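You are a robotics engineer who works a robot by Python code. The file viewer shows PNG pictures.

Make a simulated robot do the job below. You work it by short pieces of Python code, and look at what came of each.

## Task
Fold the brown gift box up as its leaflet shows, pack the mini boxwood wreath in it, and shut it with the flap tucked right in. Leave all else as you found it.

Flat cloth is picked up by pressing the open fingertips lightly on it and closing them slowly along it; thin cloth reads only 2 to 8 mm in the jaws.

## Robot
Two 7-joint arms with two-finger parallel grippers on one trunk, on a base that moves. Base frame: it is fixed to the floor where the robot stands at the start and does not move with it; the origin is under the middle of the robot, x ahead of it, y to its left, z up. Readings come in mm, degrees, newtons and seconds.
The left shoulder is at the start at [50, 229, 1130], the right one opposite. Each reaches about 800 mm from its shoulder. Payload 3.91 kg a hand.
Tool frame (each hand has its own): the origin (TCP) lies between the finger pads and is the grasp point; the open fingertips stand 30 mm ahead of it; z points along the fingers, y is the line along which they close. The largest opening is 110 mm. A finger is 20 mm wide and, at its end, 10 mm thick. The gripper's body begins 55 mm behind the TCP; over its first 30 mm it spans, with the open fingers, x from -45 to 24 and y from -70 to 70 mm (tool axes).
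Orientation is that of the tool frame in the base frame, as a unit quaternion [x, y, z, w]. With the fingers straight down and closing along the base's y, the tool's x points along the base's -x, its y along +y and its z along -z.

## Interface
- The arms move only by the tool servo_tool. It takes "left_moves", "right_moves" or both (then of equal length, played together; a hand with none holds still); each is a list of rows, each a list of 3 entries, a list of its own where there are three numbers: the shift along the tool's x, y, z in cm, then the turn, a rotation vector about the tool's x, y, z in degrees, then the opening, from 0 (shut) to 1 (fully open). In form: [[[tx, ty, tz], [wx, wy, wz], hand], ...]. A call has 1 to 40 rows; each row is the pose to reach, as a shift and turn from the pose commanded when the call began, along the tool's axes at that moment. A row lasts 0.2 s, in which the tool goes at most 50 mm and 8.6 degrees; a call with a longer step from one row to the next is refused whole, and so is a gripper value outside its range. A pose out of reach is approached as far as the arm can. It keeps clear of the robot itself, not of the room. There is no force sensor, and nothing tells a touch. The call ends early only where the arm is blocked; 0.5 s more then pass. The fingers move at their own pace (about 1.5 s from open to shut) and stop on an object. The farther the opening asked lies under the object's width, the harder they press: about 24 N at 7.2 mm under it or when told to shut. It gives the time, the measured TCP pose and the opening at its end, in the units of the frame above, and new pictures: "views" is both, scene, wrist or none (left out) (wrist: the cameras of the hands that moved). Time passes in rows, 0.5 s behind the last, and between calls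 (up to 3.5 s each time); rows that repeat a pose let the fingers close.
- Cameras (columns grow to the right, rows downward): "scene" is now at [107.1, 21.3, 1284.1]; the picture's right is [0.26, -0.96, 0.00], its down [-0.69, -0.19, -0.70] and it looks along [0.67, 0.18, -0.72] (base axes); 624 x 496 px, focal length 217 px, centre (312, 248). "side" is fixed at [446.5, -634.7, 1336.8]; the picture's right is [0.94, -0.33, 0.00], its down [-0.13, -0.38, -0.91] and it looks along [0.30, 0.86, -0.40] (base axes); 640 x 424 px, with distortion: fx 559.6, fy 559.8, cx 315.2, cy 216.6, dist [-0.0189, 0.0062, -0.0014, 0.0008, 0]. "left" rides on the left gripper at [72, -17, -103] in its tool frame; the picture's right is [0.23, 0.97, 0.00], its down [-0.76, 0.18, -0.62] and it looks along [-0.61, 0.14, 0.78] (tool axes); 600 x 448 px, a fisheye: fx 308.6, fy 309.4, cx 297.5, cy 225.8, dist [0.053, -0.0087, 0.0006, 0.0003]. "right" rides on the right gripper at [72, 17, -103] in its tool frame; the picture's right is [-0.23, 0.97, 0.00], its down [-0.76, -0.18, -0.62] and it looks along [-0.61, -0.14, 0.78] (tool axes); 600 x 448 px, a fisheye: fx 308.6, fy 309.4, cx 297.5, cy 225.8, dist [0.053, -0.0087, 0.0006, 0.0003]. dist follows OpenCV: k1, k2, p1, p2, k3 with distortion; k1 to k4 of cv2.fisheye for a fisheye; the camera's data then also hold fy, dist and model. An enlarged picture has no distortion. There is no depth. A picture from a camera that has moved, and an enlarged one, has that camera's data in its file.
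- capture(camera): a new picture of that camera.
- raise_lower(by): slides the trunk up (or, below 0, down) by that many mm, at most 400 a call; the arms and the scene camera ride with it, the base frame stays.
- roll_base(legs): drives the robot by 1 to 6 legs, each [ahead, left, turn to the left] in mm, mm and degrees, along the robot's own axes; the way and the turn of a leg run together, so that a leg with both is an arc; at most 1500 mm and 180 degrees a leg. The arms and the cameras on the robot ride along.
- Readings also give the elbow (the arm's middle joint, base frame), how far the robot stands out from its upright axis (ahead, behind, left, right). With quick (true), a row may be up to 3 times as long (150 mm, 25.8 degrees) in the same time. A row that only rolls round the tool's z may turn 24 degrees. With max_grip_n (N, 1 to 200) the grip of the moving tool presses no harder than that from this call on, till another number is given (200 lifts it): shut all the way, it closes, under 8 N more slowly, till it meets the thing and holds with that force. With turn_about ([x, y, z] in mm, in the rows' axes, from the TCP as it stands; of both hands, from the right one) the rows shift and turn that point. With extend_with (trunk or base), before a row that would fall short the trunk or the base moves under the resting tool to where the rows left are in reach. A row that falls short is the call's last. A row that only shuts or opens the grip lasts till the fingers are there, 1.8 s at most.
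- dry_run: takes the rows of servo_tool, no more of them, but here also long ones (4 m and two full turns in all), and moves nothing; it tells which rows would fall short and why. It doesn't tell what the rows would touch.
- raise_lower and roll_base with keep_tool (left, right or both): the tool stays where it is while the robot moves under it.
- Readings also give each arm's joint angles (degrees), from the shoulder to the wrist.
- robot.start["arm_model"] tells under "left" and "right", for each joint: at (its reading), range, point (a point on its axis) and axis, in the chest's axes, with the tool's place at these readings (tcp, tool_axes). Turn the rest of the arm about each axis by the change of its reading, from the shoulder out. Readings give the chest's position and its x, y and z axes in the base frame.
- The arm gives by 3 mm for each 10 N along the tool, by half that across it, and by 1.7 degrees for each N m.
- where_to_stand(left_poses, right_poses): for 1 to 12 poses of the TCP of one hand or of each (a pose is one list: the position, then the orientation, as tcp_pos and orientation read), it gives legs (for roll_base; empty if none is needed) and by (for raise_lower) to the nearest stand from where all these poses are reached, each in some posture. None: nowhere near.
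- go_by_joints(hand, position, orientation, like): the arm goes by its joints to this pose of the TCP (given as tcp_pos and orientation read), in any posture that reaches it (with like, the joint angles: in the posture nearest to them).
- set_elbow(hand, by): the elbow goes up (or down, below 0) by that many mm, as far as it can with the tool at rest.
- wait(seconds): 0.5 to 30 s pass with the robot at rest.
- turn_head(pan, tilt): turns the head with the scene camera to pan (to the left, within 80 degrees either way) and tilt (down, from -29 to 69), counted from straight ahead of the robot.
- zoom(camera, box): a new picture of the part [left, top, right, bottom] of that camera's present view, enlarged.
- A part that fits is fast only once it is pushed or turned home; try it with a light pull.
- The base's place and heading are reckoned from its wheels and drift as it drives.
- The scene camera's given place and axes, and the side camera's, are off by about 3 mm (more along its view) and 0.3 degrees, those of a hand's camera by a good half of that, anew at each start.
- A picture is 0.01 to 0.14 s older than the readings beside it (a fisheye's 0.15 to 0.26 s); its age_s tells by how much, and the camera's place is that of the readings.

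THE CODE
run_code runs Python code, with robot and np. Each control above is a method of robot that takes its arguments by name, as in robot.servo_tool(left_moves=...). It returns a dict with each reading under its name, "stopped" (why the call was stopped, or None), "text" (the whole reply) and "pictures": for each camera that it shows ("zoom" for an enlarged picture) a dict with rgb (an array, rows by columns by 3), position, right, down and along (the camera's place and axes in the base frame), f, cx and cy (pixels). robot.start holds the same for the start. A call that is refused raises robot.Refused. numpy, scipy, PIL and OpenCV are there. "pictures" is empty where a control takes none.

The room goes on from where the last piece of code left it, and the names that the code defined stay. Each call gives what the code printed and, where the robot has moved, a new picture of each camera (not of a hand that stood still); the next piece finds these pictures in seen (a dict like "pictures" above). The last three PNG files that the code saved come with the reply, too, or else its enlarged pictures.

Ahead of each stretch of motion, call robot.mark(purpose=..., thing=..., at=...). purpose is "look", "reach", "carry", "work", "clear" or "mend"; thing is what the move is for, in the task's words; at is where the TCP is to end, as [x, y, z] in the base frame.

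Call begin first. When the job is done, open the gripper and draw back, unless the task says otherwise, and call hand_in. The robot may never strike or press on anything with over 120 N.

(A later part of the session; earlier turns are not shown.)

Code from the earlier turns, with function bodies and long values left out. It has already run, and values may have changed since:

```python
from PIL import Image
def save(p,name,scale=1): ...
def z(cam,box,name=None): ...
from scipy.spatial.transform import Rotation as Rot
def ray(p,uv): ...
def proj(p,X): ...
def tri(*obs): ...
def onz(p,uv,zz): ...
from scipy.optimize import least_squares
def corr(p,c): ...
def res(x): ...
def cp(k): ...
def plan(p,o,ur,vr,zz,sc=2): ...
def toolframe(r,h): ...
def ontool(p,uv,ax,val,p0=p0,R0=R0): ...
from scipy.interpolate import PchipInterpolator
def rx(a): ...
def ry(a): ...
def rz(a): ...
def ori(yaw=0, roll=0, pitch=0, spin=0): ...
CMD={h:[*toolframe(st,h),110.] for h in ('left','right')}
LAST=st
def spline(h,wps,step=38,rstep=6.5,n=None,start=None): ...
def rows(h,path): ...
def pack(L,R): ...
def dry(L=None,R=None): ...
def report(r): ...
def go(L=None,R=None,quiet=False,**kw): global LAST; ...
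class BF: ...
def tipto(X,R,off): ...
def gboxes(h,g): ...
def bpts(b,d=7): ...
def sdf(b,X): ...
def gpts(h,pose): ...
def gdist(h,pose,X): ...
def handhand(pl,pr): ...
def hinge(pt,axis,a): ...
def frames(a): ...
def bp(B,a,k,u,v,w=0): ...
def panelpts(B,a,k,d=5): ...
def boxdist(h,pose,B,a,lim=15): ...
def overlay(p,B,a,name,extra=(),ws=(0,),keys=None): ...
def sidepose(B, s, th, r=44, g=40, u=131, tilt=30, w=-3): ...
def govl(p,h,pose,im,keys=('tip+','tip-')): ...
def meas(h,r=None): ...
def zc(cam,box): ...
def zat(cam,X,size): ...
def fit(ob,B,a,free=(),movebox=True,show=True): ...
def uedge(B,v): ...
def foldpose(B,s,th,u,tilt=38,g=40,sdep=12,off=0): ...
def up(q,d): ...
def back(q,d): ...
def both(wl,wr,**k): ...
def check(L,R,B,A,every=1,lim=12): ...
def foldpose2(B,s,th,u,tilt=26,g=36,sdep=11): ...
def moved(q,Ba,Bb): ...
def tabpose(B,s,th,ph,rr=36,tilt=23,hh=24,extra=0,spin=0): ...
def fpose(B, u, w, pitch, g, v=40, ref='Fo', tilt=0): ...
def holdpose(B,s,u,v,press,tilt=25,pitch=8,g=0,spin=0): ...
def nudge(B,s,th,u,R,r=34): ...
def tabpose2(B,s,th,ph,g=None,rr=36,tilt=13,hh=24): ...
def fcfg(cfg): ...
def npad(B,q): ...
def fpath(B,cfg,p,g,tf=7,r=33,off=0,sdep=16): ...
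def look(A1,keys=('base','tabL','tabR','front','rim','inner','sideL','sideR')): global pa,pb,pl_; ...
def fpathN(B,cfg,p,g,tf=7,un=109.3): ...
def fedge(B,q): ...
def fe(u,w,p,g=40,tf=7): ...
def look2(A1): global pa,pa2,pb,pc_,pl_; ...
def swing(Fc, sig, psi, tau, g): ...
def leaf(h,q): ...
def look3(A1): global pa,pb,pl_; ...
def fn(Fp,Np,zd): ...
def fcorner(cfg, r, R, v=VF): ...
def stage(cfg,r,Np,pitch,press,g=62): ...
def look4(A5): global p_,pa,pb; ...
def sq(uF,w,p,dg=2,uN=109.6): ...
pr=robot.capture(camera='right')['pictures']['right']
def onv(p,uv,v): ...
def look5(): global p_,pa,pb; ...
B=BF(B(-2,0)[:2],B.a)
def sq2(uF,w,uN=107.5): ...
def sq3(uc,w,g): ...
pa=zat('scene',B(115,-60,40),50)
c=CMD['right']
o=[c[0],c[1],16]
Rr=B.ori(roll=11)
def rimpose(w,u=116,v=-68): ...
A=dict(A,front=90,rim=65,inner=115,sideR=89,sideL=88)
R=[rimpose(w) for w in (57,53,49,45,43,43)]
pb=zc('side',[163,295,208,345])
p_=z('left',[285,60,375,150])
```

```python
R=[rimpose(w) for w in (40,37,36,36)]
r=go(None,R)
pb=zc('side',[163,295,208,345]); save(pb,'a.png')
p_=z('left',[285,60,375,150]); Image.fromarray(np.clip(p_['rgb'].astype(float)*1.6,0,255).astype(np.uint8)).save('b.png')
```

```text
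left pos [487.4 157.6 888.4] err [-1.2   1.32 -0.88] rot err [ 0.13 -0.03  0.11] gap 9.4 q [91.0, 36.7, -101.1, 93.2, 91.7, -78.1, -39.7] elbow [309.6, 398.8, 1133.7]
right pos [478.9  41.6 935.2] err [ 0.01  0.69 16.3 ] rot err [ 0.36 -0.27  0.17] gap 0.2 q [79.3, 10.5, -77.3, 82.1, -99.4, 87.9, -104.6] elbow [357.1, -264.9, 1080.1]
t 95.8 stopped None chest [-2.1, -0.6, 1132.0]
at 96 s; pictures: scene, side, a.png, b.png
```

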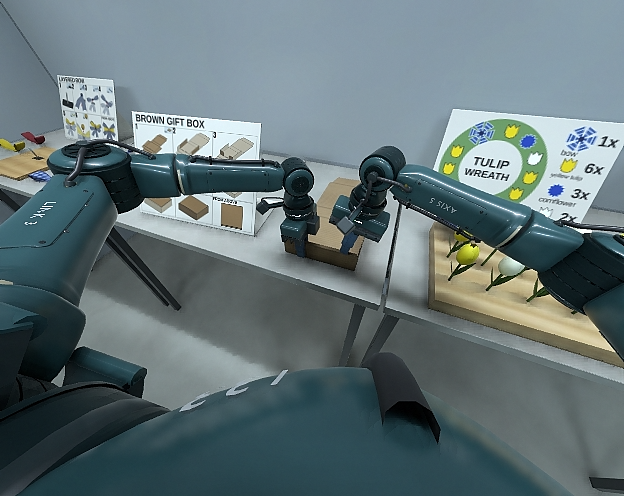

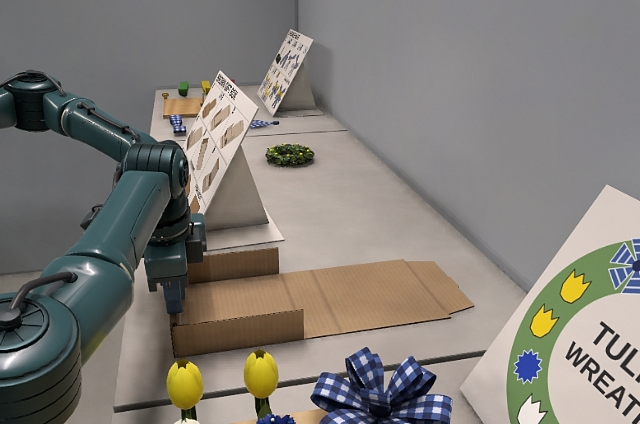

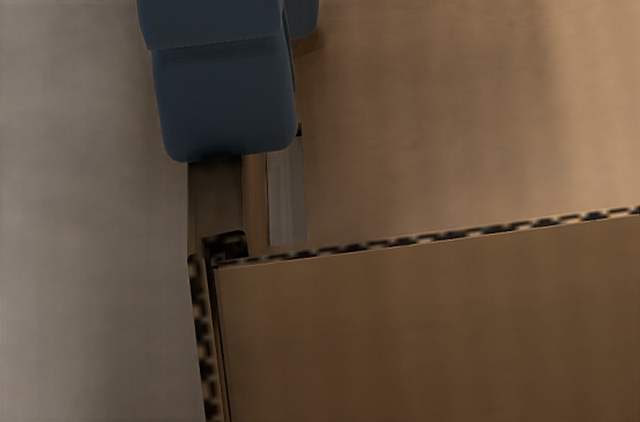

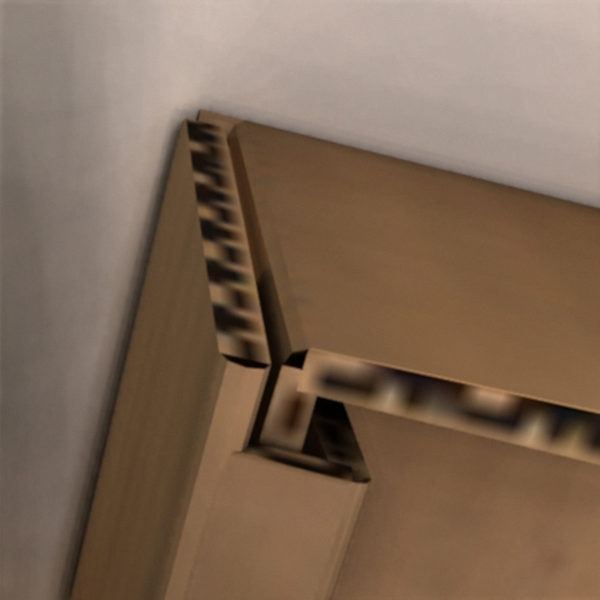

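```python
c=CMD['left']; o=[c[0]+B.R@[1,0,0],c[1],18]
L=[o]*6
R=[CMD['right']]*2+[rimpose(w) for w in (45,56,72,82)]
robot.mark(purpose='clear',thing='rim of the front wall',at=R[-1][0].tolist())
r=go(L,R,max_grip_n=200)
pb=zc('side',[158,285,218,352]); save(pb,'a.png')
p_=z('left',[260,50,400,190]); Image.fromarray(np.clip(p_['rgb'].astype(float)*1.6,0,255).astype(np.uint8)).save('b.png')
pd_=zc('side',[160,230,490,370]); save(pd_,'c.png')
```

```text
left pos [488.9 158.9 890.4] err [-0.69  2.72  1.12] rot err [ 0.13 -0.03  0.11] gap 18.4 q [91.3, 36.7, -101.0, 93.3, 91.7, -78.3, -39.6] elbow [310.1, 399.8, 1135.5]
right pos [478.1  41.9 964.8] err [-0.79  0.99 -0.1 ] rot err [0.04 0.1  0.09] gap 0.2 q [82.2, 10.2, -75.8, 82.3, -96.9, 90.9, -103.7] elbow [355.0, -268.9, 1095.1]
t 97.7 stopped None chest [-0.2, 0.3, 1131.0]
at 98 s; pictures: scene, right, left, side, a.png, b.png, c.png
```

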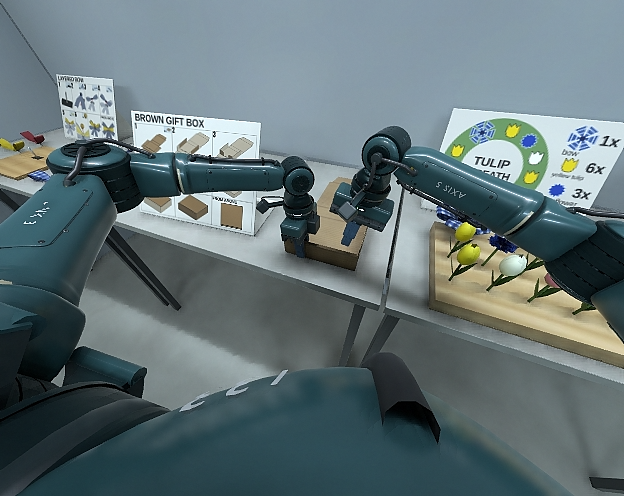

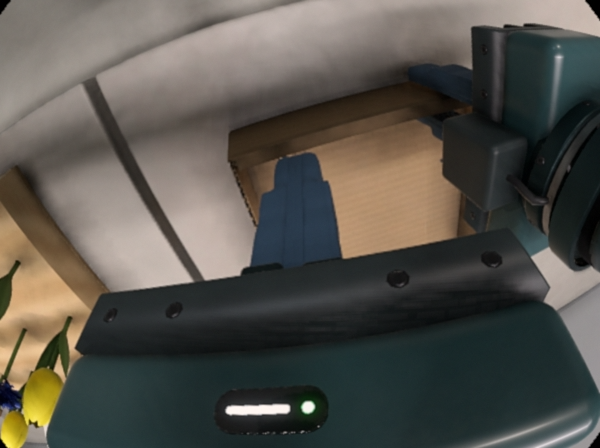

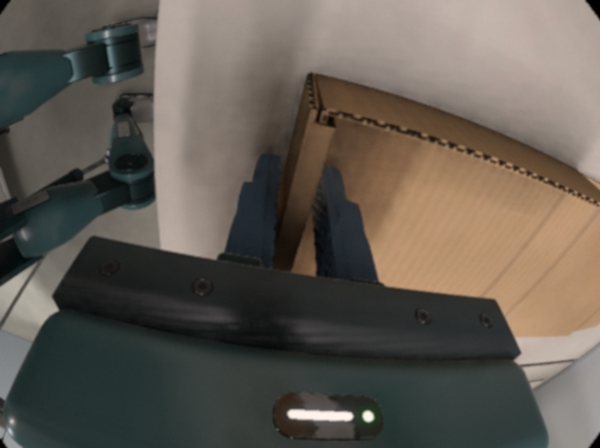

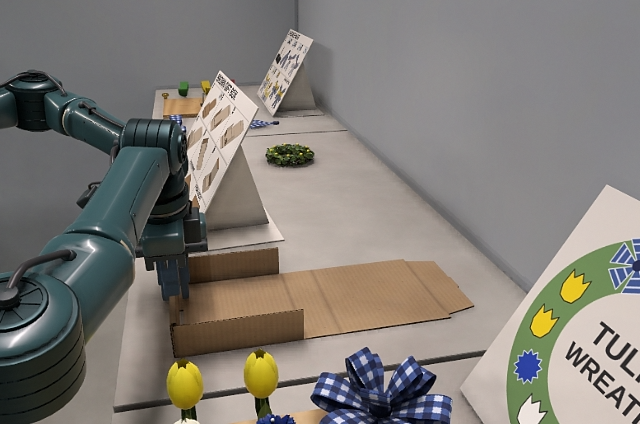

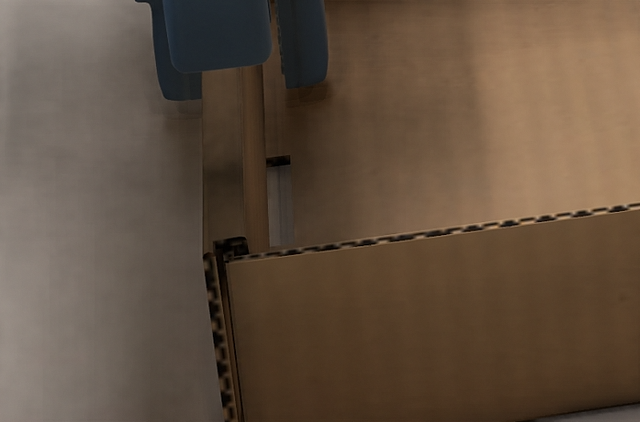

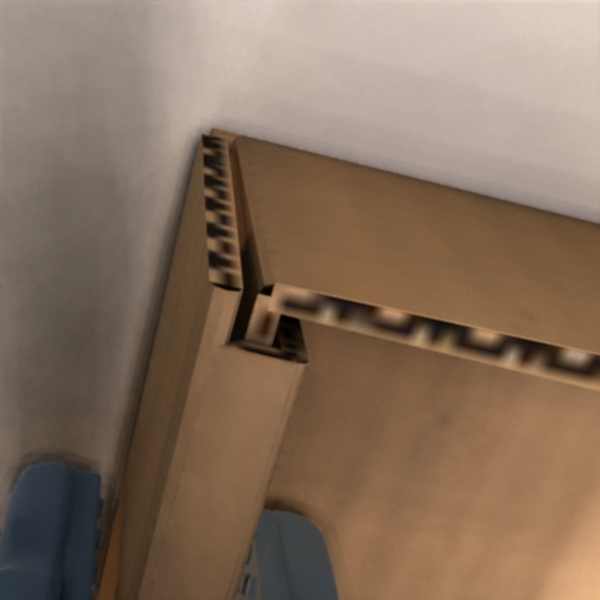

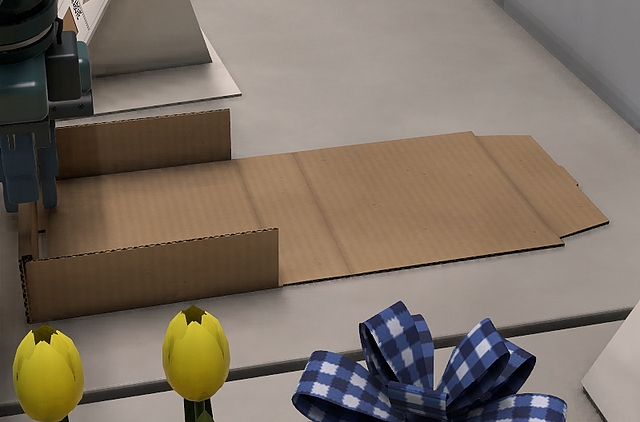

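```python
pe=zat('scene',B(330,0),130); save(pe,'a.png')
ob=[(pd_,(608,222),('tuck',570.4,-75.1)),(pd_,(530,135),('tuck',570.4,75.1)),(pd_,(472,131),('lid',519.6,96.2)),(pd_,(564,244),('lid',519.6,-96.2)),(pd_,(278,228),('sideR',290,-147.3,-1.5)),(pd_,(229,108),('sideL',290,147.3,-1.5)),
(pb,(204,254),('front',56.3,-97,-3)),(pb,(226,261),('sideR',113,-147.3,-3)),(pd_,(28,322),('front',110.7,-97,-3))]
A={'sideL':88,'sideR':88,'tabL':90,'tabR':90,'front':89,'rim':88,'inner':93}
Bq,A4=fit(ob,B,A,['front','sideL','sideR'])
overlay(pe,Bq,A4,'a.png',keys=['front','sideL','sideR','back','lid','tuck'])
print(Bq.inv(meas('left')[0]),Bq.inv(CMD['left'][0]))
AM=robot.start['arm_model']
def fk(h,q):
    m=AM[h]; T=np.eye(4); pts=[]
    for i in range(7):
        pts.append((T@np.r_[m['point'][i],1])[:3]); T=T@hinge(m['point'][i],np.array(m['axis'][i])/np.linalg.norm(m['axis'][i]),q[i]-m['at'][i])
    return (T@np.r_[m['tcp'],1])[:3],T[:3,:3]@np.array(m['tool_axes']).T,np.array(pts)
def ik(h,pose,q0,chest=None,wt=0.05):
    chest=np.array(LAST['chest position'] if chest is None else chest); q0=np.array(q0,float)
    def f(q):
        p,R,_=fk(h,q); return np.r_[p+chest-pose[0],3*np.degrees(Rot.from_matrix(R@pose[1].T).as_rotvec()),wt*(q-q0)]
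    s=least_squares(f,q0); return s.x,np.abs(s.fun[:6]).max(),fk(h,s.x)[2]+chest
for h in ('left','right'): print(fk(h,LAST[h+'_joint angles'])[0]+LAST['chest position'],LAST[h+'_tcp_pos'])
```

```text
B [369.12 119.43 852.8 ] -5.29 {'sideL': 85.1, 'sideR': 90.8, 'tabL': 90.0, 'tabR': 90.0, 'front': 89.4, 'rim': 88.0, 'inner': 93.0} res mm [ 1.  -0.8  0.5  0.5 -0.7  0.1 -0.4 -0.3 -0.1 -0.1  0.2 -0.1 -0.1 -1.   0.1  0.1 -0.5  1. ]
[115.63  50.35  37.6 ] [116.57  47.7   36.48]
[489.2  157.58 889.78] [488.9, 158.9, 890.4]
[478.3   41.83 964.14] [478.1, 41.9, 964.8]
at 98 s; pictures: a.png
```

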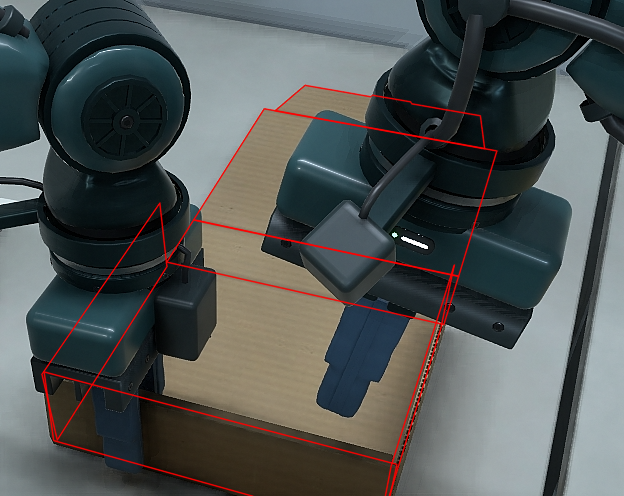

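```python
B=BF((369.3,119.8),-5.35); A={'sideL':87.5,'sideR':89,'tabL':90,'tabR':90,'front':89.5,'rim':88,'inner':92}
Bf=BF((323,144),-6.3)
def tilted(Bb,phi,lift=0,shift=(0,0)):
    t=BF(Bb.o,Bb.a); piv=Bb(109.2,0,-3); t.R=Bb.R@ry(-phi); t.o=piv+Bb.R@[shift[0],shift[1],lift]-t.R@[109.2,0,-3]; return t
def lcfg(c): return {**A,'back':c[0],'lid':c[1],'tuck':c[2]}
def pinch(Bb,c,k,u,v,gam,g,flip=1,off=0):
    # fingertips at (u,v) of panel k, coming from its right edge; gam>0 puts the wrist toward the panel's free end
    a=lcfg(c); X=bp(Bb,a,k,u,v,-1.5); t=bp(Bb,a,k,u+1,v,-1.5)-X; n=bp(Bb,a,k,u,v,-0.5)-X; vv=Bb.R[:,1]
    zz=vv*np.cos(np.radians(gam))-t*np.sin(np.radians(gam)); y=flip*n
    R=np.stack([np.cross(y,zz),y,zz],1)
    return [tipto(X+off*n,R,[0,0,29.5]),R,g]
hold0=[B(114,48,36.5),CMD['left'][1],0]; hold0[1]=B.ori(roll=-2,spin=-90)
TUL=np.array([[469,-193,972],[540,-198,970],[469,-193,985],[540,-198,983]],float)
def segd(a,b,P_):
    t=np.clip((P_-a)@(b-a)/((b-a)@(b-a)),0,1); return np.linalg.norm(a+t[:,None]*(b-a)-P_,axis=1).min()
def trace(h,poses,q0=None,verbose=True):
    q=np.array(LAST[h+'_joint angles'] if q0 is None else q0,float); prev=CMD[h] if q0 is None else poses[0]
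    for ps in poses:
        for s in spline(h,[ps],start=prev,step=60,rstep=15): q,e,J=ik(h,s,q)
        prev=ps
        if verbose: print(np.round(q).astype(int),'e',round(e,1),'elbow',J[3].round(),'wrist',J[5].round(),'tulip',round(min(segd(J[3],J[5],TUL)-55-18,gdist(h,ps,TUL)[0]-18)))
    return q
for flip in (1,-1):
    print('flip',flip); gam=0
    Bt=tilted(Bf,60,8)
    K=[pinch(Bt,(0,0,0),'tuck',545,-45,gam,30,flip),pinch(tilted(Bf,30,4),(45,3,15),'tuck',545,-45,gam,0,flip),pinch(Bf,(89,5,60),'tuck',545,-45,gam,0,flip),pinch(Bf,(89,5,118),'tuck',545,-45,gam,0,flip),pinch(Bf,(55,66,70),'tuck',545,-45,gam,0,flip),pinch(Bf,(45,34,59),'tuck',545,-45,gam,0,flip)]
    trace('right',K)
print('left'); trace('left',[moved(hold0,B,tilted(Bf,60,8))]);
```

```text
flip 1
[  82    3  -30   43  -68   67 -209] e 0.0 elbow [ 359. -237. 1106.] wrist [ 618. -155. 1236.] tulip 87
[  74    5  -29   51  -71   66 -241] e 0.0 elbow [ 353. -244. 1063.] wrist [ 608. -154. 1193.] tulip 53
[  53    8  -27   74  -78   61 -300] e 0.0 elbow [ 306. -262.  958.] wrist [ 552. -147. 1088.] tulip -20
[  50    6  -24   73  -80   63 -362] e 0.0 elbow [ 297. -251.  944.] wrist [ 553. -147. 1064.] tulip -37
[  41    9  -27   87  -82   59 -337] e 0.0 elbow [ 263. -269.  909.] wrist [ 503. -142. 1038.] tulip -35
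[  69    0  -24   34  -71   70 -306] e 0.0 elbow [ 346. -220. 1037.] wrist [ 637. -157. 1076.] tulip -5
flip -1
[ 85   7 -42  43 -56  63 -31] e 0.0 elbow [ 359. -253. 1118.] wrist [ 618. -155. 1236.] tulip 99
[ 77   9 -39  51 -60  61 -63] e 0.0 elbow [ 354. -262. 1076.] wrist [ 608. -154. 1193.] tulip 64
[  56   12  -35   74  -70   56 -122] e 0.0 elbow [ 311. -284.  972.] wrist [ 552. -147. 1088.] tulip -14
[  52    9  -30   73  -74   59 -183] e 0.0 elbow [ 301. -269.  953.] wrist [ 553. -147. 1064.] tulip -35
[  43   14  -34   87  -75   53 -158] e 0.0 elbow [ 271. -293.  922.] wrist [ 503. -142. 1038.] tulip -36
[  70    2  -32   34  -63   68 -128] e 0.0 elbow [ 347. -229. 1042.] wrist [ 637. -157. 1076.] tulip -2
left
[  69   61 -109  140   -9  -71    8] e 0.0 elbow [ 202.  492. 1066.] wrist [242. 208. 977.] tulip 340
at 98 s; pictures: none, as the robot has not moved
```

```python
Bf=BF((327.5,184),-6.3); print(uedge(Bf,0),Bf(111,97),Bf(293,97))
PH=58; Bt=tilted(Bf,PH,10)
def swingroll(R0_,R1_,s,sgn=1,sw=None):
    z0,z1=R0_[:,2],R1_[:,2]; ax=np.cross(z0,z1); an=np.arctan2(np.linalg.norm(ax),z0@z1); ax/=np.linalg.norm(ax)
    Q=(Rot.from_rotvec(ax*an).as_matrix()@R0_).T@R1_; ro=np.degrees(np.arctan2(Q[1,0],Q[0,0]))
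    if sgn>0: ro%=360
    if sgn<0: ro=ro%360-360
    return Rot.from_rotvec(ax*an*(s if sw is None else sw)).as_matrix()@R0_@rz(ro*s),ro
pre=pinch(Bt,(0,0,0),'tuck',548,-118,0,50,1)
c=CMD['right']; print(swingroll(c[1],pre[1],1)[1],pre[0])
n=38
pos=spline('right',[[c[0]+[0,-35,70],c[1],10],[np.array([540,-20,1150.]),c[1],40],[pre[0],c[1],50]],n=n)
s_=np.arange(1,n+1)/n; a_=0.07; e_=np.where(s_<a_,s_*s_/(2*a_),np.where(s_>1-a_,1-a_-(1-s_)**2/(2*a_),s_-a_/2))/(1-a_)
R=[[pos[min(n-1,int(i*1.5))][0] if False else pos[i][0],swingroll(c[1],pre[1],e_[i])[0],pos[i][2]] for i in range(n)]
def maxstep(h,W):
    W=[CMD[h]]+W; return max(np.linalg.norm(W[i+1][0]-W[i][0]) for i in range(len(W)-1)).round(1),max(np.degrees(Rot.from_matrix(W[i][1].T@W[i+1][1]).magnitude()) for i in range(len(W)-1)).round(2)
print(maxstep('right',R))
def bmix(s):
    b=BF(B.o+(Bf.o-B.o)*min(1,s*2.2),B.a+(Bf.a-B.a)*min(1,s*2.2)); return tilted(b,PH*s,10*min(1,s*6))
m_=24; ss=np.arange(1,m_+1)/m_; ss=ss*ss*(3-2*ss)
BS=[B]*6+[bmix(s) for s in ss]; BS+=[BS[-1]]*(n-len(BS))
L=[[hold0[0],hold0[1],g] for g in (12,4,0,0,0,0)]+[moved(hold0,B,b) for b in BS[6:]]
print(maxstep('left',L))
for i in range(0,n,3): print(i,handhand(L[i],R[i]),boxdist('right',R[i],BS[i],lcfg((0,0,0)),30),round(gdist('right',R[i],TUL)[0]-18))
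dry(L,R)
```

```text
84.78181275445415 [448.47 268.23 852.8 ] [629.37 248.26 852.8 ]
302.2883819418184 [ 649.71    0.03 1232.72]
(np.float64(11.3), np.float64(8.84))
(np.float64(11.8), np.float64(3.62))
0 (22.2, 'wrist', 'body') {'front': (29.3, 'tip-'), 'rim': (27.6, 'tip-'), 'inner': (29.1, 'tip-')} 136
3 (38.2, 'wrist', 'body') {} 122
6 (44.0, 'wrist', 'cam') {} 127
9 (78.8, 'wrist', 'cam') {} 131
12 (117.2, 'wrist', 'tip-') {} 135
15 (164.7, 'wrist', 'tip-') {} 134
18 (216.6, 'body', 'tip-') {} 134
21 (263.0, 'body', 'tip+') {} 146
24 (286.8, 'body', 'tip+') {} 152
27 (314.0, 'body', 'tip+') {} 146
30 (337.8, 'body', 'tip+') {} 139
33 (365.2, 'body', 'tip+') {} 155
36 (376.7, 'body', 'cam') {} 162
right hand would fall short: row 23, 24, 25, 26, 27, 28, 29, 30, 31, 32, 33, 34, 35, 36, 37, 38 (row 23: joint 7 at its end (1 is at the shoulder); short by 4.0 mm and 103.0 degrees; another posture of the arm reaches the last pose; with extend_with the robot looks for a place from which the rows are in reach)
at 98 s; pictures: scene, side
```

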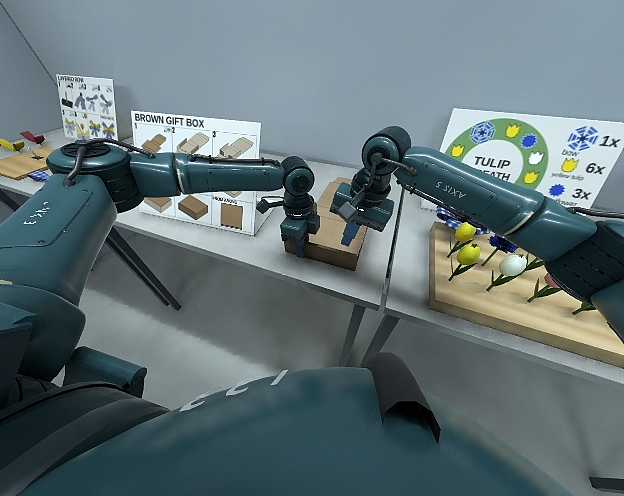

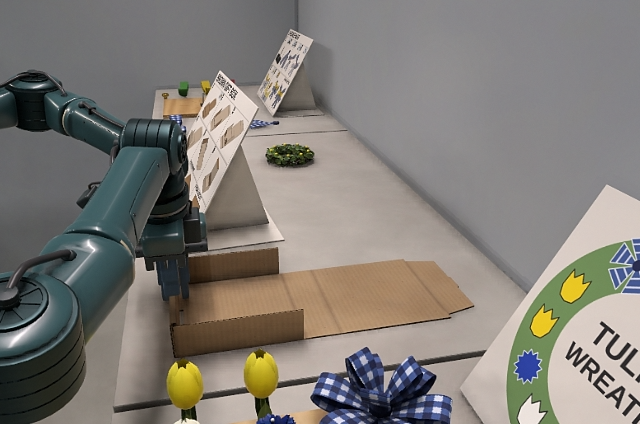

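```python
q=np.array(LAST['right_joint angles'])
for i,ps in enumerate(R):
    q,e,J=ik('right',ps,q)
    if i%3==1: print(i+1,np.round(q).astype(int),round(e,1),J[3].round())
print(rows('right',R)[20:25])
```

```text
2 [ 82  12 -75  84 -97  90 -97] 0.0 [ 355. -272. 1092.]
5 [ 80  16 -70  88 -95  88 -73] 0.0 [ 349. -298. 1087.]
8 [ 79  21 -65  92 -93  86 -49] 0.0 [ 343. -322. 1084.]
11 [ 78  24 -60  94 -90  84 -24] 0.0 [ 336. -339. 1082.]
14 [ 78  26 -56  93 -86  82  -2] 0.0 [ 332. -350. 1082.]
17 [ 78  27 -53  90 -82  79  20] 0.0 [ 330. -355. 1085.]
20 [ 79  27 -51  85 -78  76  41] 0.0 [ 331. -354. 1088.]
23 [ 79  26 -49  80 -74  73  62] 0.0 [ 333. -350. 1092.]
26 [ 80  24 -48  74 -70  70  83] 0.0 [ 337. -342. 1096.]
29 [ 82  21 -47  66 -65  68 102] 0.0 [ 343. -328. 1102.]
32 [ 84  17 -47  56 -59  67 120] 0.0 [ 350. -307. 1111.]
35 [ 86  12 -46  44 -53  67 137] 0.0 [ 356. -279. 1123.]
38 [ 87  10 -45  38 -50  67 147] 0.0 [ 358. -266. 1127.]
[[[-5.795591967591191, -2.0516819142345786, -18.10949530224377], [-6.902116115836302, 63.22088035835964, 156.6946790392016], 0.33242331538034103], [[-6.432138921774424, -1.8818730077452561, -18.87597261305013], [-2.369392052125805, 69.45939141892585, 162.85144933911565], 0.3539058149999292], [[-7.045796926747213, -1.6796346464065715, -19.593476472494473], [-2.914765956383517, -71.84744032149102, -159.6684386929974], 0.3673848694125417], [[-7.688213150465233, -1.456119038798533, -20.289010275279573], [-8.285639361988634, -71.6106106578169, -151.11763949011637], 0.3742371166714185], [[-8.365702155662687, -1.2123187406146056, -20.965554562209032], [-13.6527980934023, -71.05246523019136, -142.60807965143383], 0.3810893639302953]]
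at 98 s; pictures: none, as the robot has not moved
```

```python
def rows(h,path):
    p,R_,_=CMD[h]; out=[]; prev=np.zeros(3)
    for q,Q,g in path:
        w=Rot.from_matrix(R_.T@Q).as_rotvec(); a=np.linalg.norm(w)
        if a>1e-6:
            w2=w*(1-2*np.pi/a)
            if np.linalg.norm(w2-prev)<np.linalg.norm(w-prev): w=w2
        prev=w; out.append([(R_.T@(q-p)/10).tolist(),np.degrees(w).tolist(),float(np.clip(g/110,0,1))])
    return out
n=40
pos=spline('right',[[c[0]+[0,-35,70],c[1],10],[np.array([540,-20,1150.]),c[1],40],[pre[0],c[1],50]],n=n)
s_=np.arange(1,n+1)/n; a_=0.06; e_=np.where(s_<a_,s_*s_/(2*a_),np.where(s_>1-a_,1-a_-(1-s_)**2/(2*a_),s_-a_/2))/(1-a_)
R=[[pos[i][0],swingroll(c[1],pre[1],e_[i])[0],pos[i][2]] for i in range(n)]
BS=[B]*8+[bmix(s) for s in ss]; BS+=[BS[-1]]*(n-len(BS))
L=[[hold0[0],hold0[1],g] for g in (12,4,0,0,0,0,0,0)]+[moved(hold0,B,b) for b in BS[8:]]
print(maxstep('right',R), min(handhand(L[i],R[i]) for i in range(n)))
dry(L,R)
```

```text
(np.float64(10.7), np.float64(8.31)) (22.1, 'wrist', 'body')
every row is in reach
at 98 s; pictures: scene, side
```

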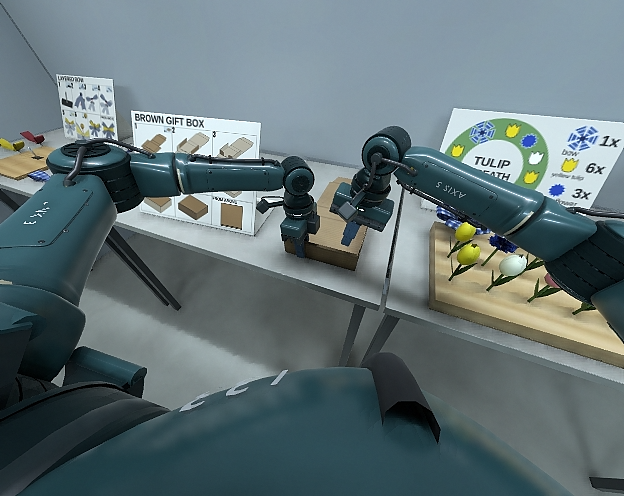

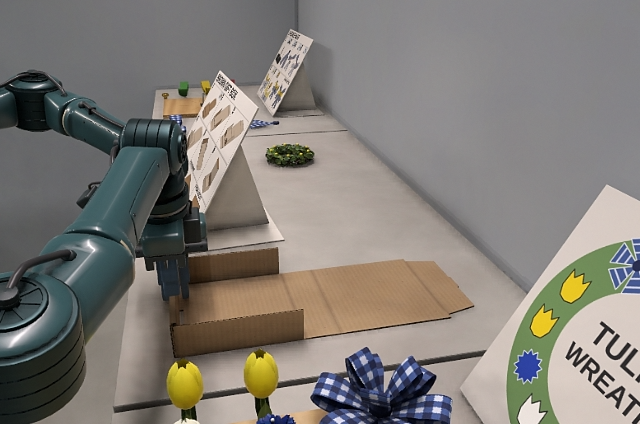

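```python
robot.mark(purpose='reach',thing='tuck flap of the gift box lid',at=pre[0].tolist())
r=go(L,R)
def lookall(Bb,a,keys=('front','sideL','sideR','back','lid','tuck')):
    global pa,pb,pr
    pa=zat('scene',bp(Bb,a,'lid',400,0),260); pb=zat('side',bp(Bb,a,'lid',380,0),400); pr=robot.capture(camera='right')['pictures']['right']
    overlay(pa,Bb,a,'a.png',keys=keys); overlay(pb,Bb,a,'b.png',keys=keys); overlay(pr,Bb,a,'c.png',keys=('lid','tuck'))
lookall(Bt,lcfg((0,0,0)))
```

```text
left pos [411.8 224.8 884.9] err [1.26 1.68 0.1 ] rot err [-0.02 -0.1  -0.11] gap 8.7 q [74.4, 70.9, -111.3, 139.8, -4.9, -60.8, 5.4] elbow [162.2, 517.5, 1088.3]
right pos [ 651.2    0.6 1233.3] err [1.49 0.57 0.58] rot err [ 0.03 -0.32  0.02] gap 48.9 q [87.2, 8.8, -44.0, 37.2, -50.8, 67.2, 147.0] elbow [358.3, -262.3, 1125.5]
t 106.2 stopped None chest [-0.3, 0.1, 1127.1]
at 106 s; pictures: scene, right, left, side, a.png, b.png, c.png
```

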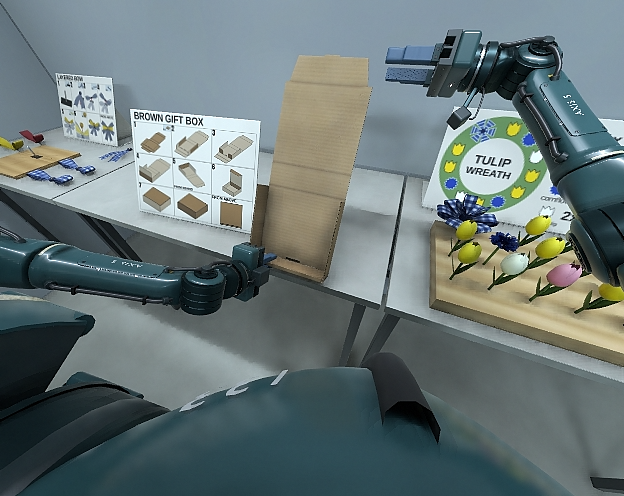

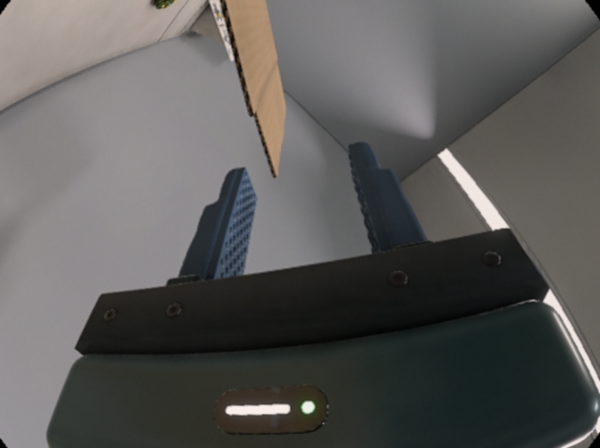

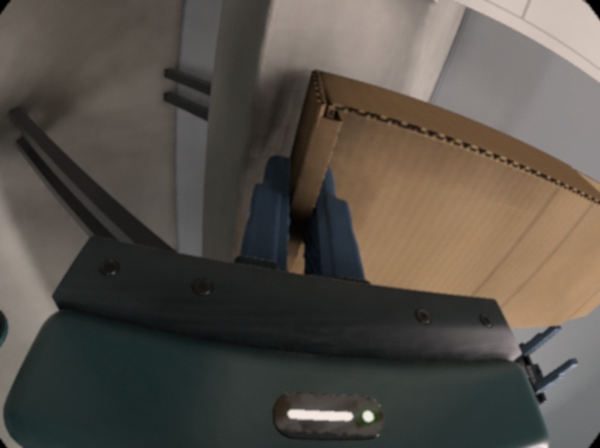

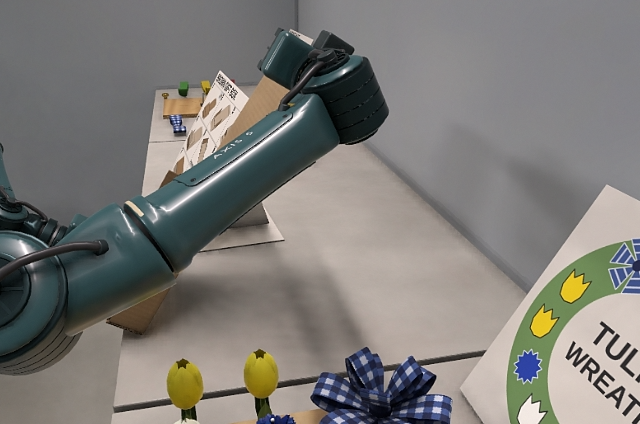

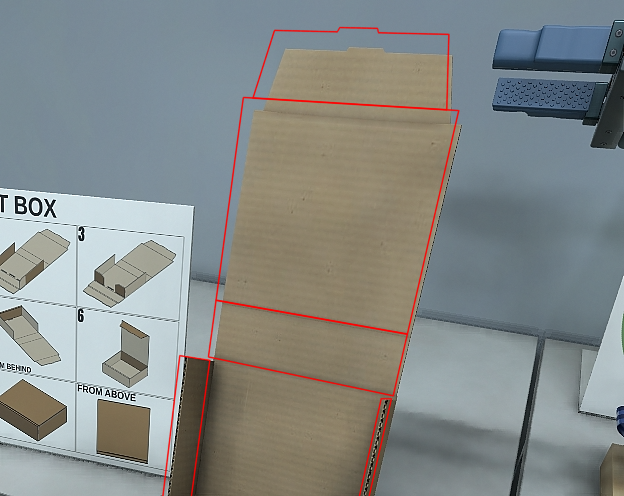

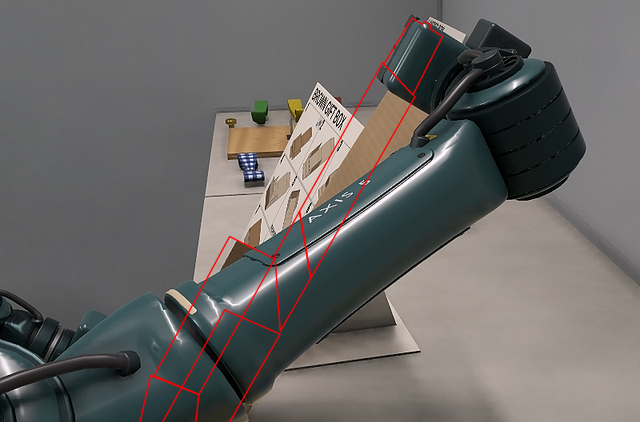

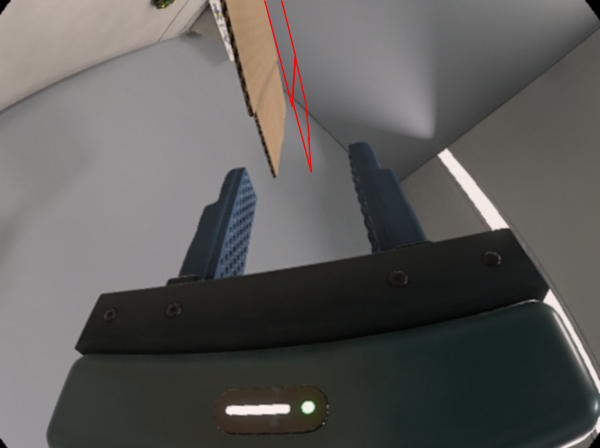

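```python
pa=zat('scene',bp(Bt,lcfg((0,0,0)),'base',280,0),270); save(pa,'a.png')
pr=z('right',[200,0,400,200]); save(pr,'b.png')
```

```text
at 106 s; pictures: a.png, b.png
```

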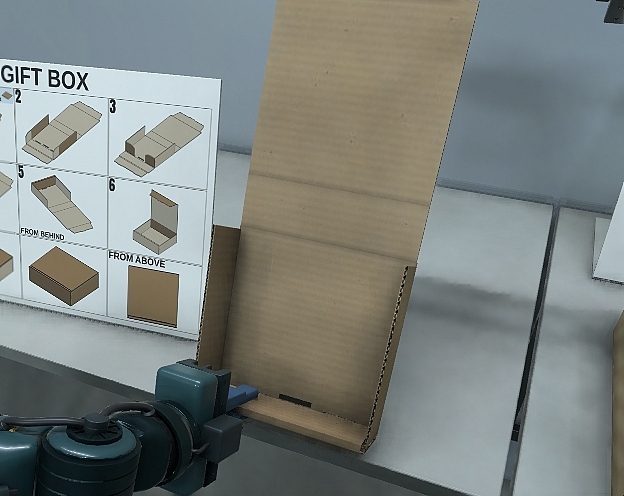

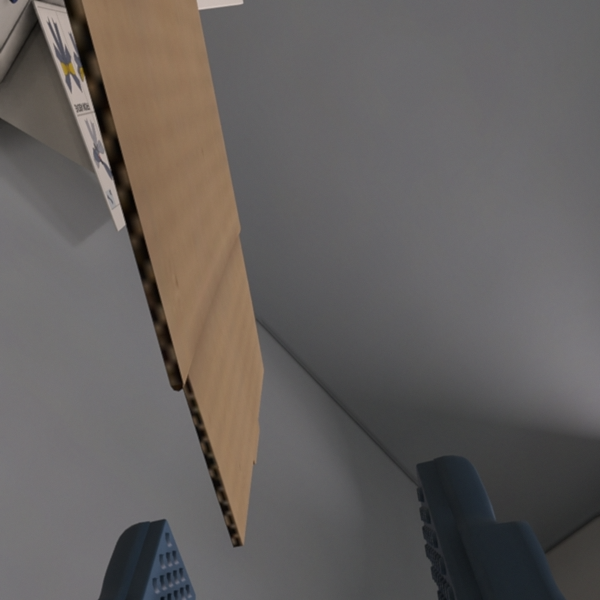

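```python
pa_top=zat('scene',bp(Bt,lcfg((0,0,0)),'lid',400,0),260)
def pert(Bb,x,piv=(114,48,25)):
    t=BF(Bb.o,Bb.a); P0=Bb(*piv); t.R=Bb.R@Rot.from_rotvec(np.radians(x[3:6])).as_matrix(); t.o=P0+Bb.R@x[:3]-t.R@np.array(piv,float); return t
def fit6(ob,Bb,a,free=(),sp=2.,sr=3.,sa=5.):
    x0=np.r_[np.zeros(6),[a[k] for k in free]]
    def un(x): aa=dict(a); aa.update(zip(free,x[6:])); return pert(Bb,x),aa
    def f(x):
        b,aa=un(x)
        o=[(proj(p,bp(b,aa,*pt))[0]-uv)*np.linalg.norm(bp(b,aa,*pt)-p['position'])/p['f'] for p,uv,pt in ob]
        return np.r_[np.concatenate(o),x[:3]/sp,x[3:6]/sr,(x[6:]-x0[6:])/sa]
    s=least_squares(f,x0); print(s.x,'res',np.round(s.fun[:2*len(ob)],1)); return (*un(s.x),s.x)
ob=[(pa_top,(286,49),('tuck',570.4,75.1)),(pa_top,(453,56),('tuck',570.4,-75.1)),(pa_top,(254,109),('lid',519.6,96.2)),(pa_top,(460,124),('lid',519.6,-96.2)),
(pa,(214,225),('sideL',290,147.3,-1.5)),(pa,(406,266),('sideR',290,-147.3,-1.5)),(pa,(362,453),('front',56.3,-97,-1.5)),(pa,(241,228),('sideL',290,97,0)),
(pr,(244,545),('tuck',570.4,-75.1,0)),(pr,(183,388),('lid',519.6,-96.2,0)),(pr,(263,373),('tuck',570.4,75.1,0)),(pr,(240,235),('lid',519.6,96.2,0))]
Bt2,a2,xfit=fit6(ob,Bt,lcfg((0,0,0)),['back','lid','tuck'],sa=2)
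overlay(pa,Bt2,a2,'a.png',keys=('front','sideL','sideR','back','lid','tuck'))
```

```text
[ 0.18 -0.61 -4.81  0.19  1.59 -0.22 -0.35 -0.65 -1.2 ] res [-0.  -1.6 -0.2 -1.9 -0.1  0.1  1.8  0.4 -1.5 -2.2  0.8 -0.9 -0.8  0.9  0.2  0.9 -1.5  0.6 -0.4 -1.2 -1.3 -0.8 -0.5 -3.1]
at 106 s; pictures: a.png
```

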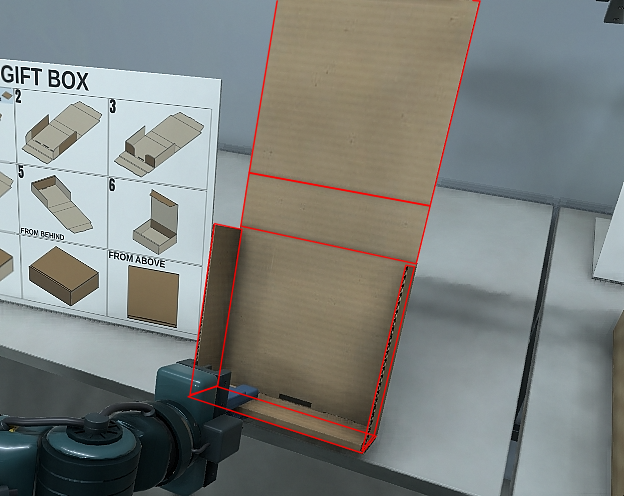

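```python
UP=548; VP=-48
X_true=bp(Bt2,a2,'tuck',UP,VP,-1.5); print(Bt.inv(X_true))
Bt3=tilted(Bf,PH+2.6,10); L1=moved(hold0,B,Bt3)
Bt2b=BF(Bt2.o,0); Tm=Bt3.R@Bt.R.T; Bt2b.R=Tm@Bt2.R; Bt2b.o=Bt3.o+Tm@(Bt2.o-Bt.o)
g0=pinch(Bt2b,(a2['back'],a2['lid'],a2['tuck']),'tuck',UP,VP,0,36,1); print(Bt.inv(g0[0]))
gn=pinch(Bt,(0,0,0),'tuck',UP,VP,0,0,1); off=g0[0]-gn[0]; print(off)
KEY=[(PH+2.6,10,(0,0,0)),(57,10,(5,10,7)),(48,10,(16,19,14)),(36,9,(34,24,22)),(22,7,(56,26,33)),(9,4,(77,26,48)),(0,0,(88,24,66)),(0,0,(82,26,90)),(0,0,(66,38,110)),(0,0,(58,45,118)),(0,0,(48,62,92)),(0,0,(45,68,66)),(0,0,(45,50,60)),(0,0,(45,35,59))]
def keypath(KEY,ns):
    M=np.array([[k[0],k[1],*k[2]] for k in KEY],float); t=np.r_[0,np.cumsum(ns)]
    return PchipInterpolator(t,M)(np.arange(1,t[-1]+1))
M=keypath(KEY,[3,3,3,3,3,3,3,3,2,2,3,3,3])
L=[];R=[];BS=[];AS=[]
for i,m in enumerate(M):
    f=max(0,1-(i+1)/15); bl=tilted(Bf,m[0],m[1]); bb=tilted(Bf,m[0]-2.6*f,m[1])
    L.append(moved(hold0,B,bl)); q=pinch(bb,m[2:],'tuck',UP,VP,0,0,1); q[0]=q[0]+off*f; R.append(q); BS.append(bb); AS.append(lcfg(m[2:]))
R0_=spline('right',[g0],n=6); L0_=spline('left',[L1],n=4)
print(maxstep('right',R0_+R),maxstep('left',L0_+L),len(L))
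q=np.array(LAST['right_joint angles'])
for i in range(len(L)):
    q,e,J=ik('right',R[i],q)
    if i%3==2: print(i,M[i].round(),np.round(q).astype(int),J[3].round(),J[5].round(),'tul',round(min(segd(J[3],J[5],TUL)-45-18,gdist('right',R[i],TUL)[0]-18)),boxdist('left',L[i],BS[i],AS[i],40).get('tuck'),boxdist('right',R[i],BS[i],AS[i],10).get('lid'))
dry([L1]+L,[g0]+R)
```

```text
[546.74 -50.12 -23.04]
[547.09 -79.62  -3.27]
[ 0.78 -2.22 -1.71]
(np.float64(24.9), np.float64(11.86)) (np.float64(3.1), np.float64(4.78)) 37
2 [57. 10.  5. 10.  7.] [ 86   5 -45  46 -56  58 136] [ 360. -241. 1120.] [ 603. -117. 1246.] tul 110 None None
5 [48. 10. 16. 19. 14.] [ 82   8 -45  58 -60  54 123] [ 358. -258. 1097.] [ 580. -114. 1240.] tul 97 None None
8 [36.  9. 34. 24. 22.] [ 75  11 -44  69 -64  51 108] [ 351. -274. 1064.] [ 555. -111. 1213.] tul 77 None None
11 [22.  7. 56. 26. 33.] [ 67  13 -44  79 -69  47  89] [ 335. -286. 1019.] [ 528. -108. 1165.] tul 48 None None
14 [ 9.  4. 77. 26. 48.] [ 57  15 -43  88 -74  45  64] [ 311. -294.  972.] [ 500. -104. 1108.] tul 19 None None
17 [ 0.  0. 88. 24. 66.] [ 51  14 -42  87 -75  46  40] [ 295. -288.  945.] [ 499. -104. 1066.] tul -1 (16.7, 'wrist') None
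20 [ 0.  0. 82. 26. 90.] [ 51  11 -39  82 -75  49  17] [ 297. -275.  945.] [ 517. -106. 1060.] tul -11 (35.9, 'wrist') None
23 [  0.   0.  66.  38. 110.] [ 52   7 -36  72 -73  54  -5] [ 305. -257.  952.] [ 547. -109. 1052.] tul -22 None (9.7, 'fin+')
26 [  0.   0.  52.  54. 108.] [ 52   7 -35  70 -72  54  -7] [ 304. -254.  951.] [ 551. -110. 1044.] tul -26 None None
29 [ 0.  0. 45. 67. 72.] [ 52  10 -39  76 -71  50  25] [ 300. -270.  948.] [ 533. -108. 1047.] tul -22 None None
32 [ 0.  0. 45. 57. 61.] [ 58   8 -40  67 -67  53  43] [ 320. -260.  976.] [ 565. -111. 1066.] tul -18 None None
35 [ 0.  0. 45. 40. 59.] [ 69   2 -38  42 -61  61  51] [ 344. -225. 1028.] [ 621. -117. 1078.] tul 3 None None
every row is in reach
at 106 s; pictures: scene, side
```

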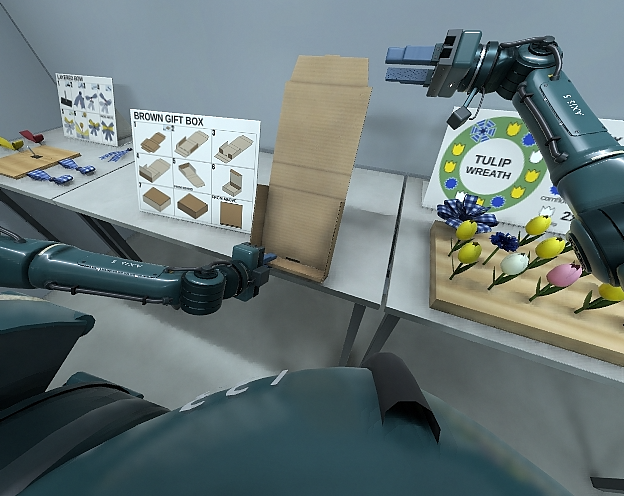

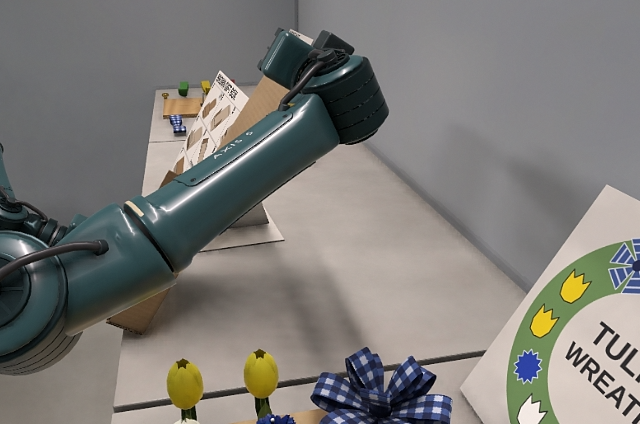

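```python
def ik_elbow(h,pose,q0,ze):
    chest=np.array(LAST['chest position'])
    def f(q):
        p,R_,J=fk(h,q); return np.r_[p+chest-pose[0],3*np.degrees(Rot.from_matrix(R_@pose[1].T).as_rotvec()),J[3,2]+chest[2]-ze,0.01*(q-q0)]
    return least_squares(f,np.array(q0,float)).x
for ze in (1200,1235,1260):
    q=np.array(LAST['right_joint angles'],float)
    for zz in np.linspace(1126,ze,8): q=ik_elbow('right',CMD['right'],q,zz)
    print(ze,np.round(q),fk('right',q)[2][3]+LAST['chest position'])
    for s in R0_: q,e,J=ik('right',s,q)
    for i in range(len(R)):
        q,e,J=ik('right',R[i],q)
        if i in (2,14,23,26,29,36): print('  ',i,np.round(q).astype(int),J[3].round(),'tul',round(min(segd(J[3],J[5],TUL)-45-18,gdist('right',R[i],TUL)[0]-18)))
```

```text
1200 [ 105.   14. -104.   38.   14.   61.  128.] [ 346.23 -285.95 1200.  ]
   2 [ 106   11 -100   46   11   50  111] [ 347. -269. 1209.] tul 177
   14 [ 81  27 -81  88 -18  24  31] [ 332. -352. 1087.] tul 55
   23 [ 67  19 -66  72 -35  38 -21] [ 329. -314. 1020.] tul -8
   26 [ 67  18 -66  70 -35  39 -23] [ 328. -310. 1016.] tul -15
   29 [ 70  22 -73  76 -27  33   3] [ 328. -327. 1032.] tul -6
   36 [ 82   4 -78  31 -13  58  40] [ 358. -233. 1088.] tul 36
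1235 [ 113.   10. -134.   38.   46.   66.  119.] [ 338.52 -266.85 1235.  ]
   2 [ 116    6 -129   46   46   55   98] [ 333. -248. 1253.] tul 201
   14 [  97   27 -103   88   28   26   -3] [ 334. -350. 1157.] tul 61
   23 [ 83  22 -93  72   7  34 -47] [ 342. -326. 1091.] tul 18
   26 [ 82  21 -93  70   7  35 -48] [ 343. -323. 1087.] tul 12
   29 [ 86  23 -99  76  17  32 -25] [ 342. -332. 1104.] tul 18
   36 [  91    4 -112   31   25   59   29] [ 360. -230. 1124.] tul 55
1260 [ 119.   -2. -175.   38.   89.   79.  113.] [ 330.13 -214.   1259.9 ]
   2 [ 125   -9 -172   46   92   72   91] [ 312. -179. 1286.] tul 201
   14 [ 132  -11 -169   88  106   75  -29] [ 290. -165. 1314.] tul 61
   23 [ 118  -15 -177   72  108   79  -80] [ 324. -150. 1250.] tul 23
   26 [ 116  -14 -178   70  107   79  -80] [ 328. -151. 1241.] tul 21
   29 [ 119  -13 -174   76  106   77  -54] [ 323. -156. 1256.] tul 25
   36 [ 101  -11 -179   31   97   74   20] [ 353. -171. 1164.] tul 73
at 106 s; pictures: none, as the robot has not moved
```

```python
robot.mark(purpose='reach',thing='tuck flap of the gift box lid',at=g0[0].tolist())
r=robot.set_elbow(hand='right',by=112); LAST=r; report(r)
R0_=[CMD['right']]+spline('right',[g0],n=6); L0_=spline('left',[L1],n=3)
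r=go(L0_,R0_)
pr=z('right',[200,40,420,260]); Image.fromarray(govl(pr,'right',meas('right'),overlay(pr,Bt2b,a2,None,keys=('lid','tuck')))).save('a.png')
pa=zat('scene',g0[0],110); overlay(pa,Bt2b,a2,'b.png',keys=('lid','tuck'))
```

```text
left pos [411.8 225.1 884.8] err [ 1.26  1.98 -0.  ] rot err [-0.06 -0.05 -0.04] gap 8.7 q [74.1, 70.7, -111.4, 139.5, -5.5, -60.8, 5.7] elbow [162.6, 516.4, 1091.3]
right pos [ 651.     0.7 1233.5] err [1.29 0.67 0.78] rot err [-0.03 -0.14 -0.02] gap 48.9 q [112.2, 9.9, -131.7, 37.4, 43.9, 65.6, 118.7] elbow [338.2, -267.4, 1233.6]
t 108.5 stopped None chest [0.7, -0.5, 1129.0]
left pos [409.8 224.2 883.6] err [0.36 0.96 0.23] rot err [-0.09 -0.07 -0.09] gap 8.7 q [71.9, 70.9, -111.8, 139.2, -11.4, -61.0, 8.3] elbow [161.0, 514.3, 1084.5]
right pos [ 657.7   67.8 1232.3] err [-0.47  0.41  1.29] rot err [-0.27 -0.06  0.08] gap 36.4 q [106.0, -1.4, -125.0, 22.1, 37.1, 64.5, 126.1] elbow [350.8, -205.8, 1204.6]
t 110.4 stopped None chest [-0.9, 1.3, 1130.6]
at 110 s; pictures: scene, right, side, a.png, b.png
```

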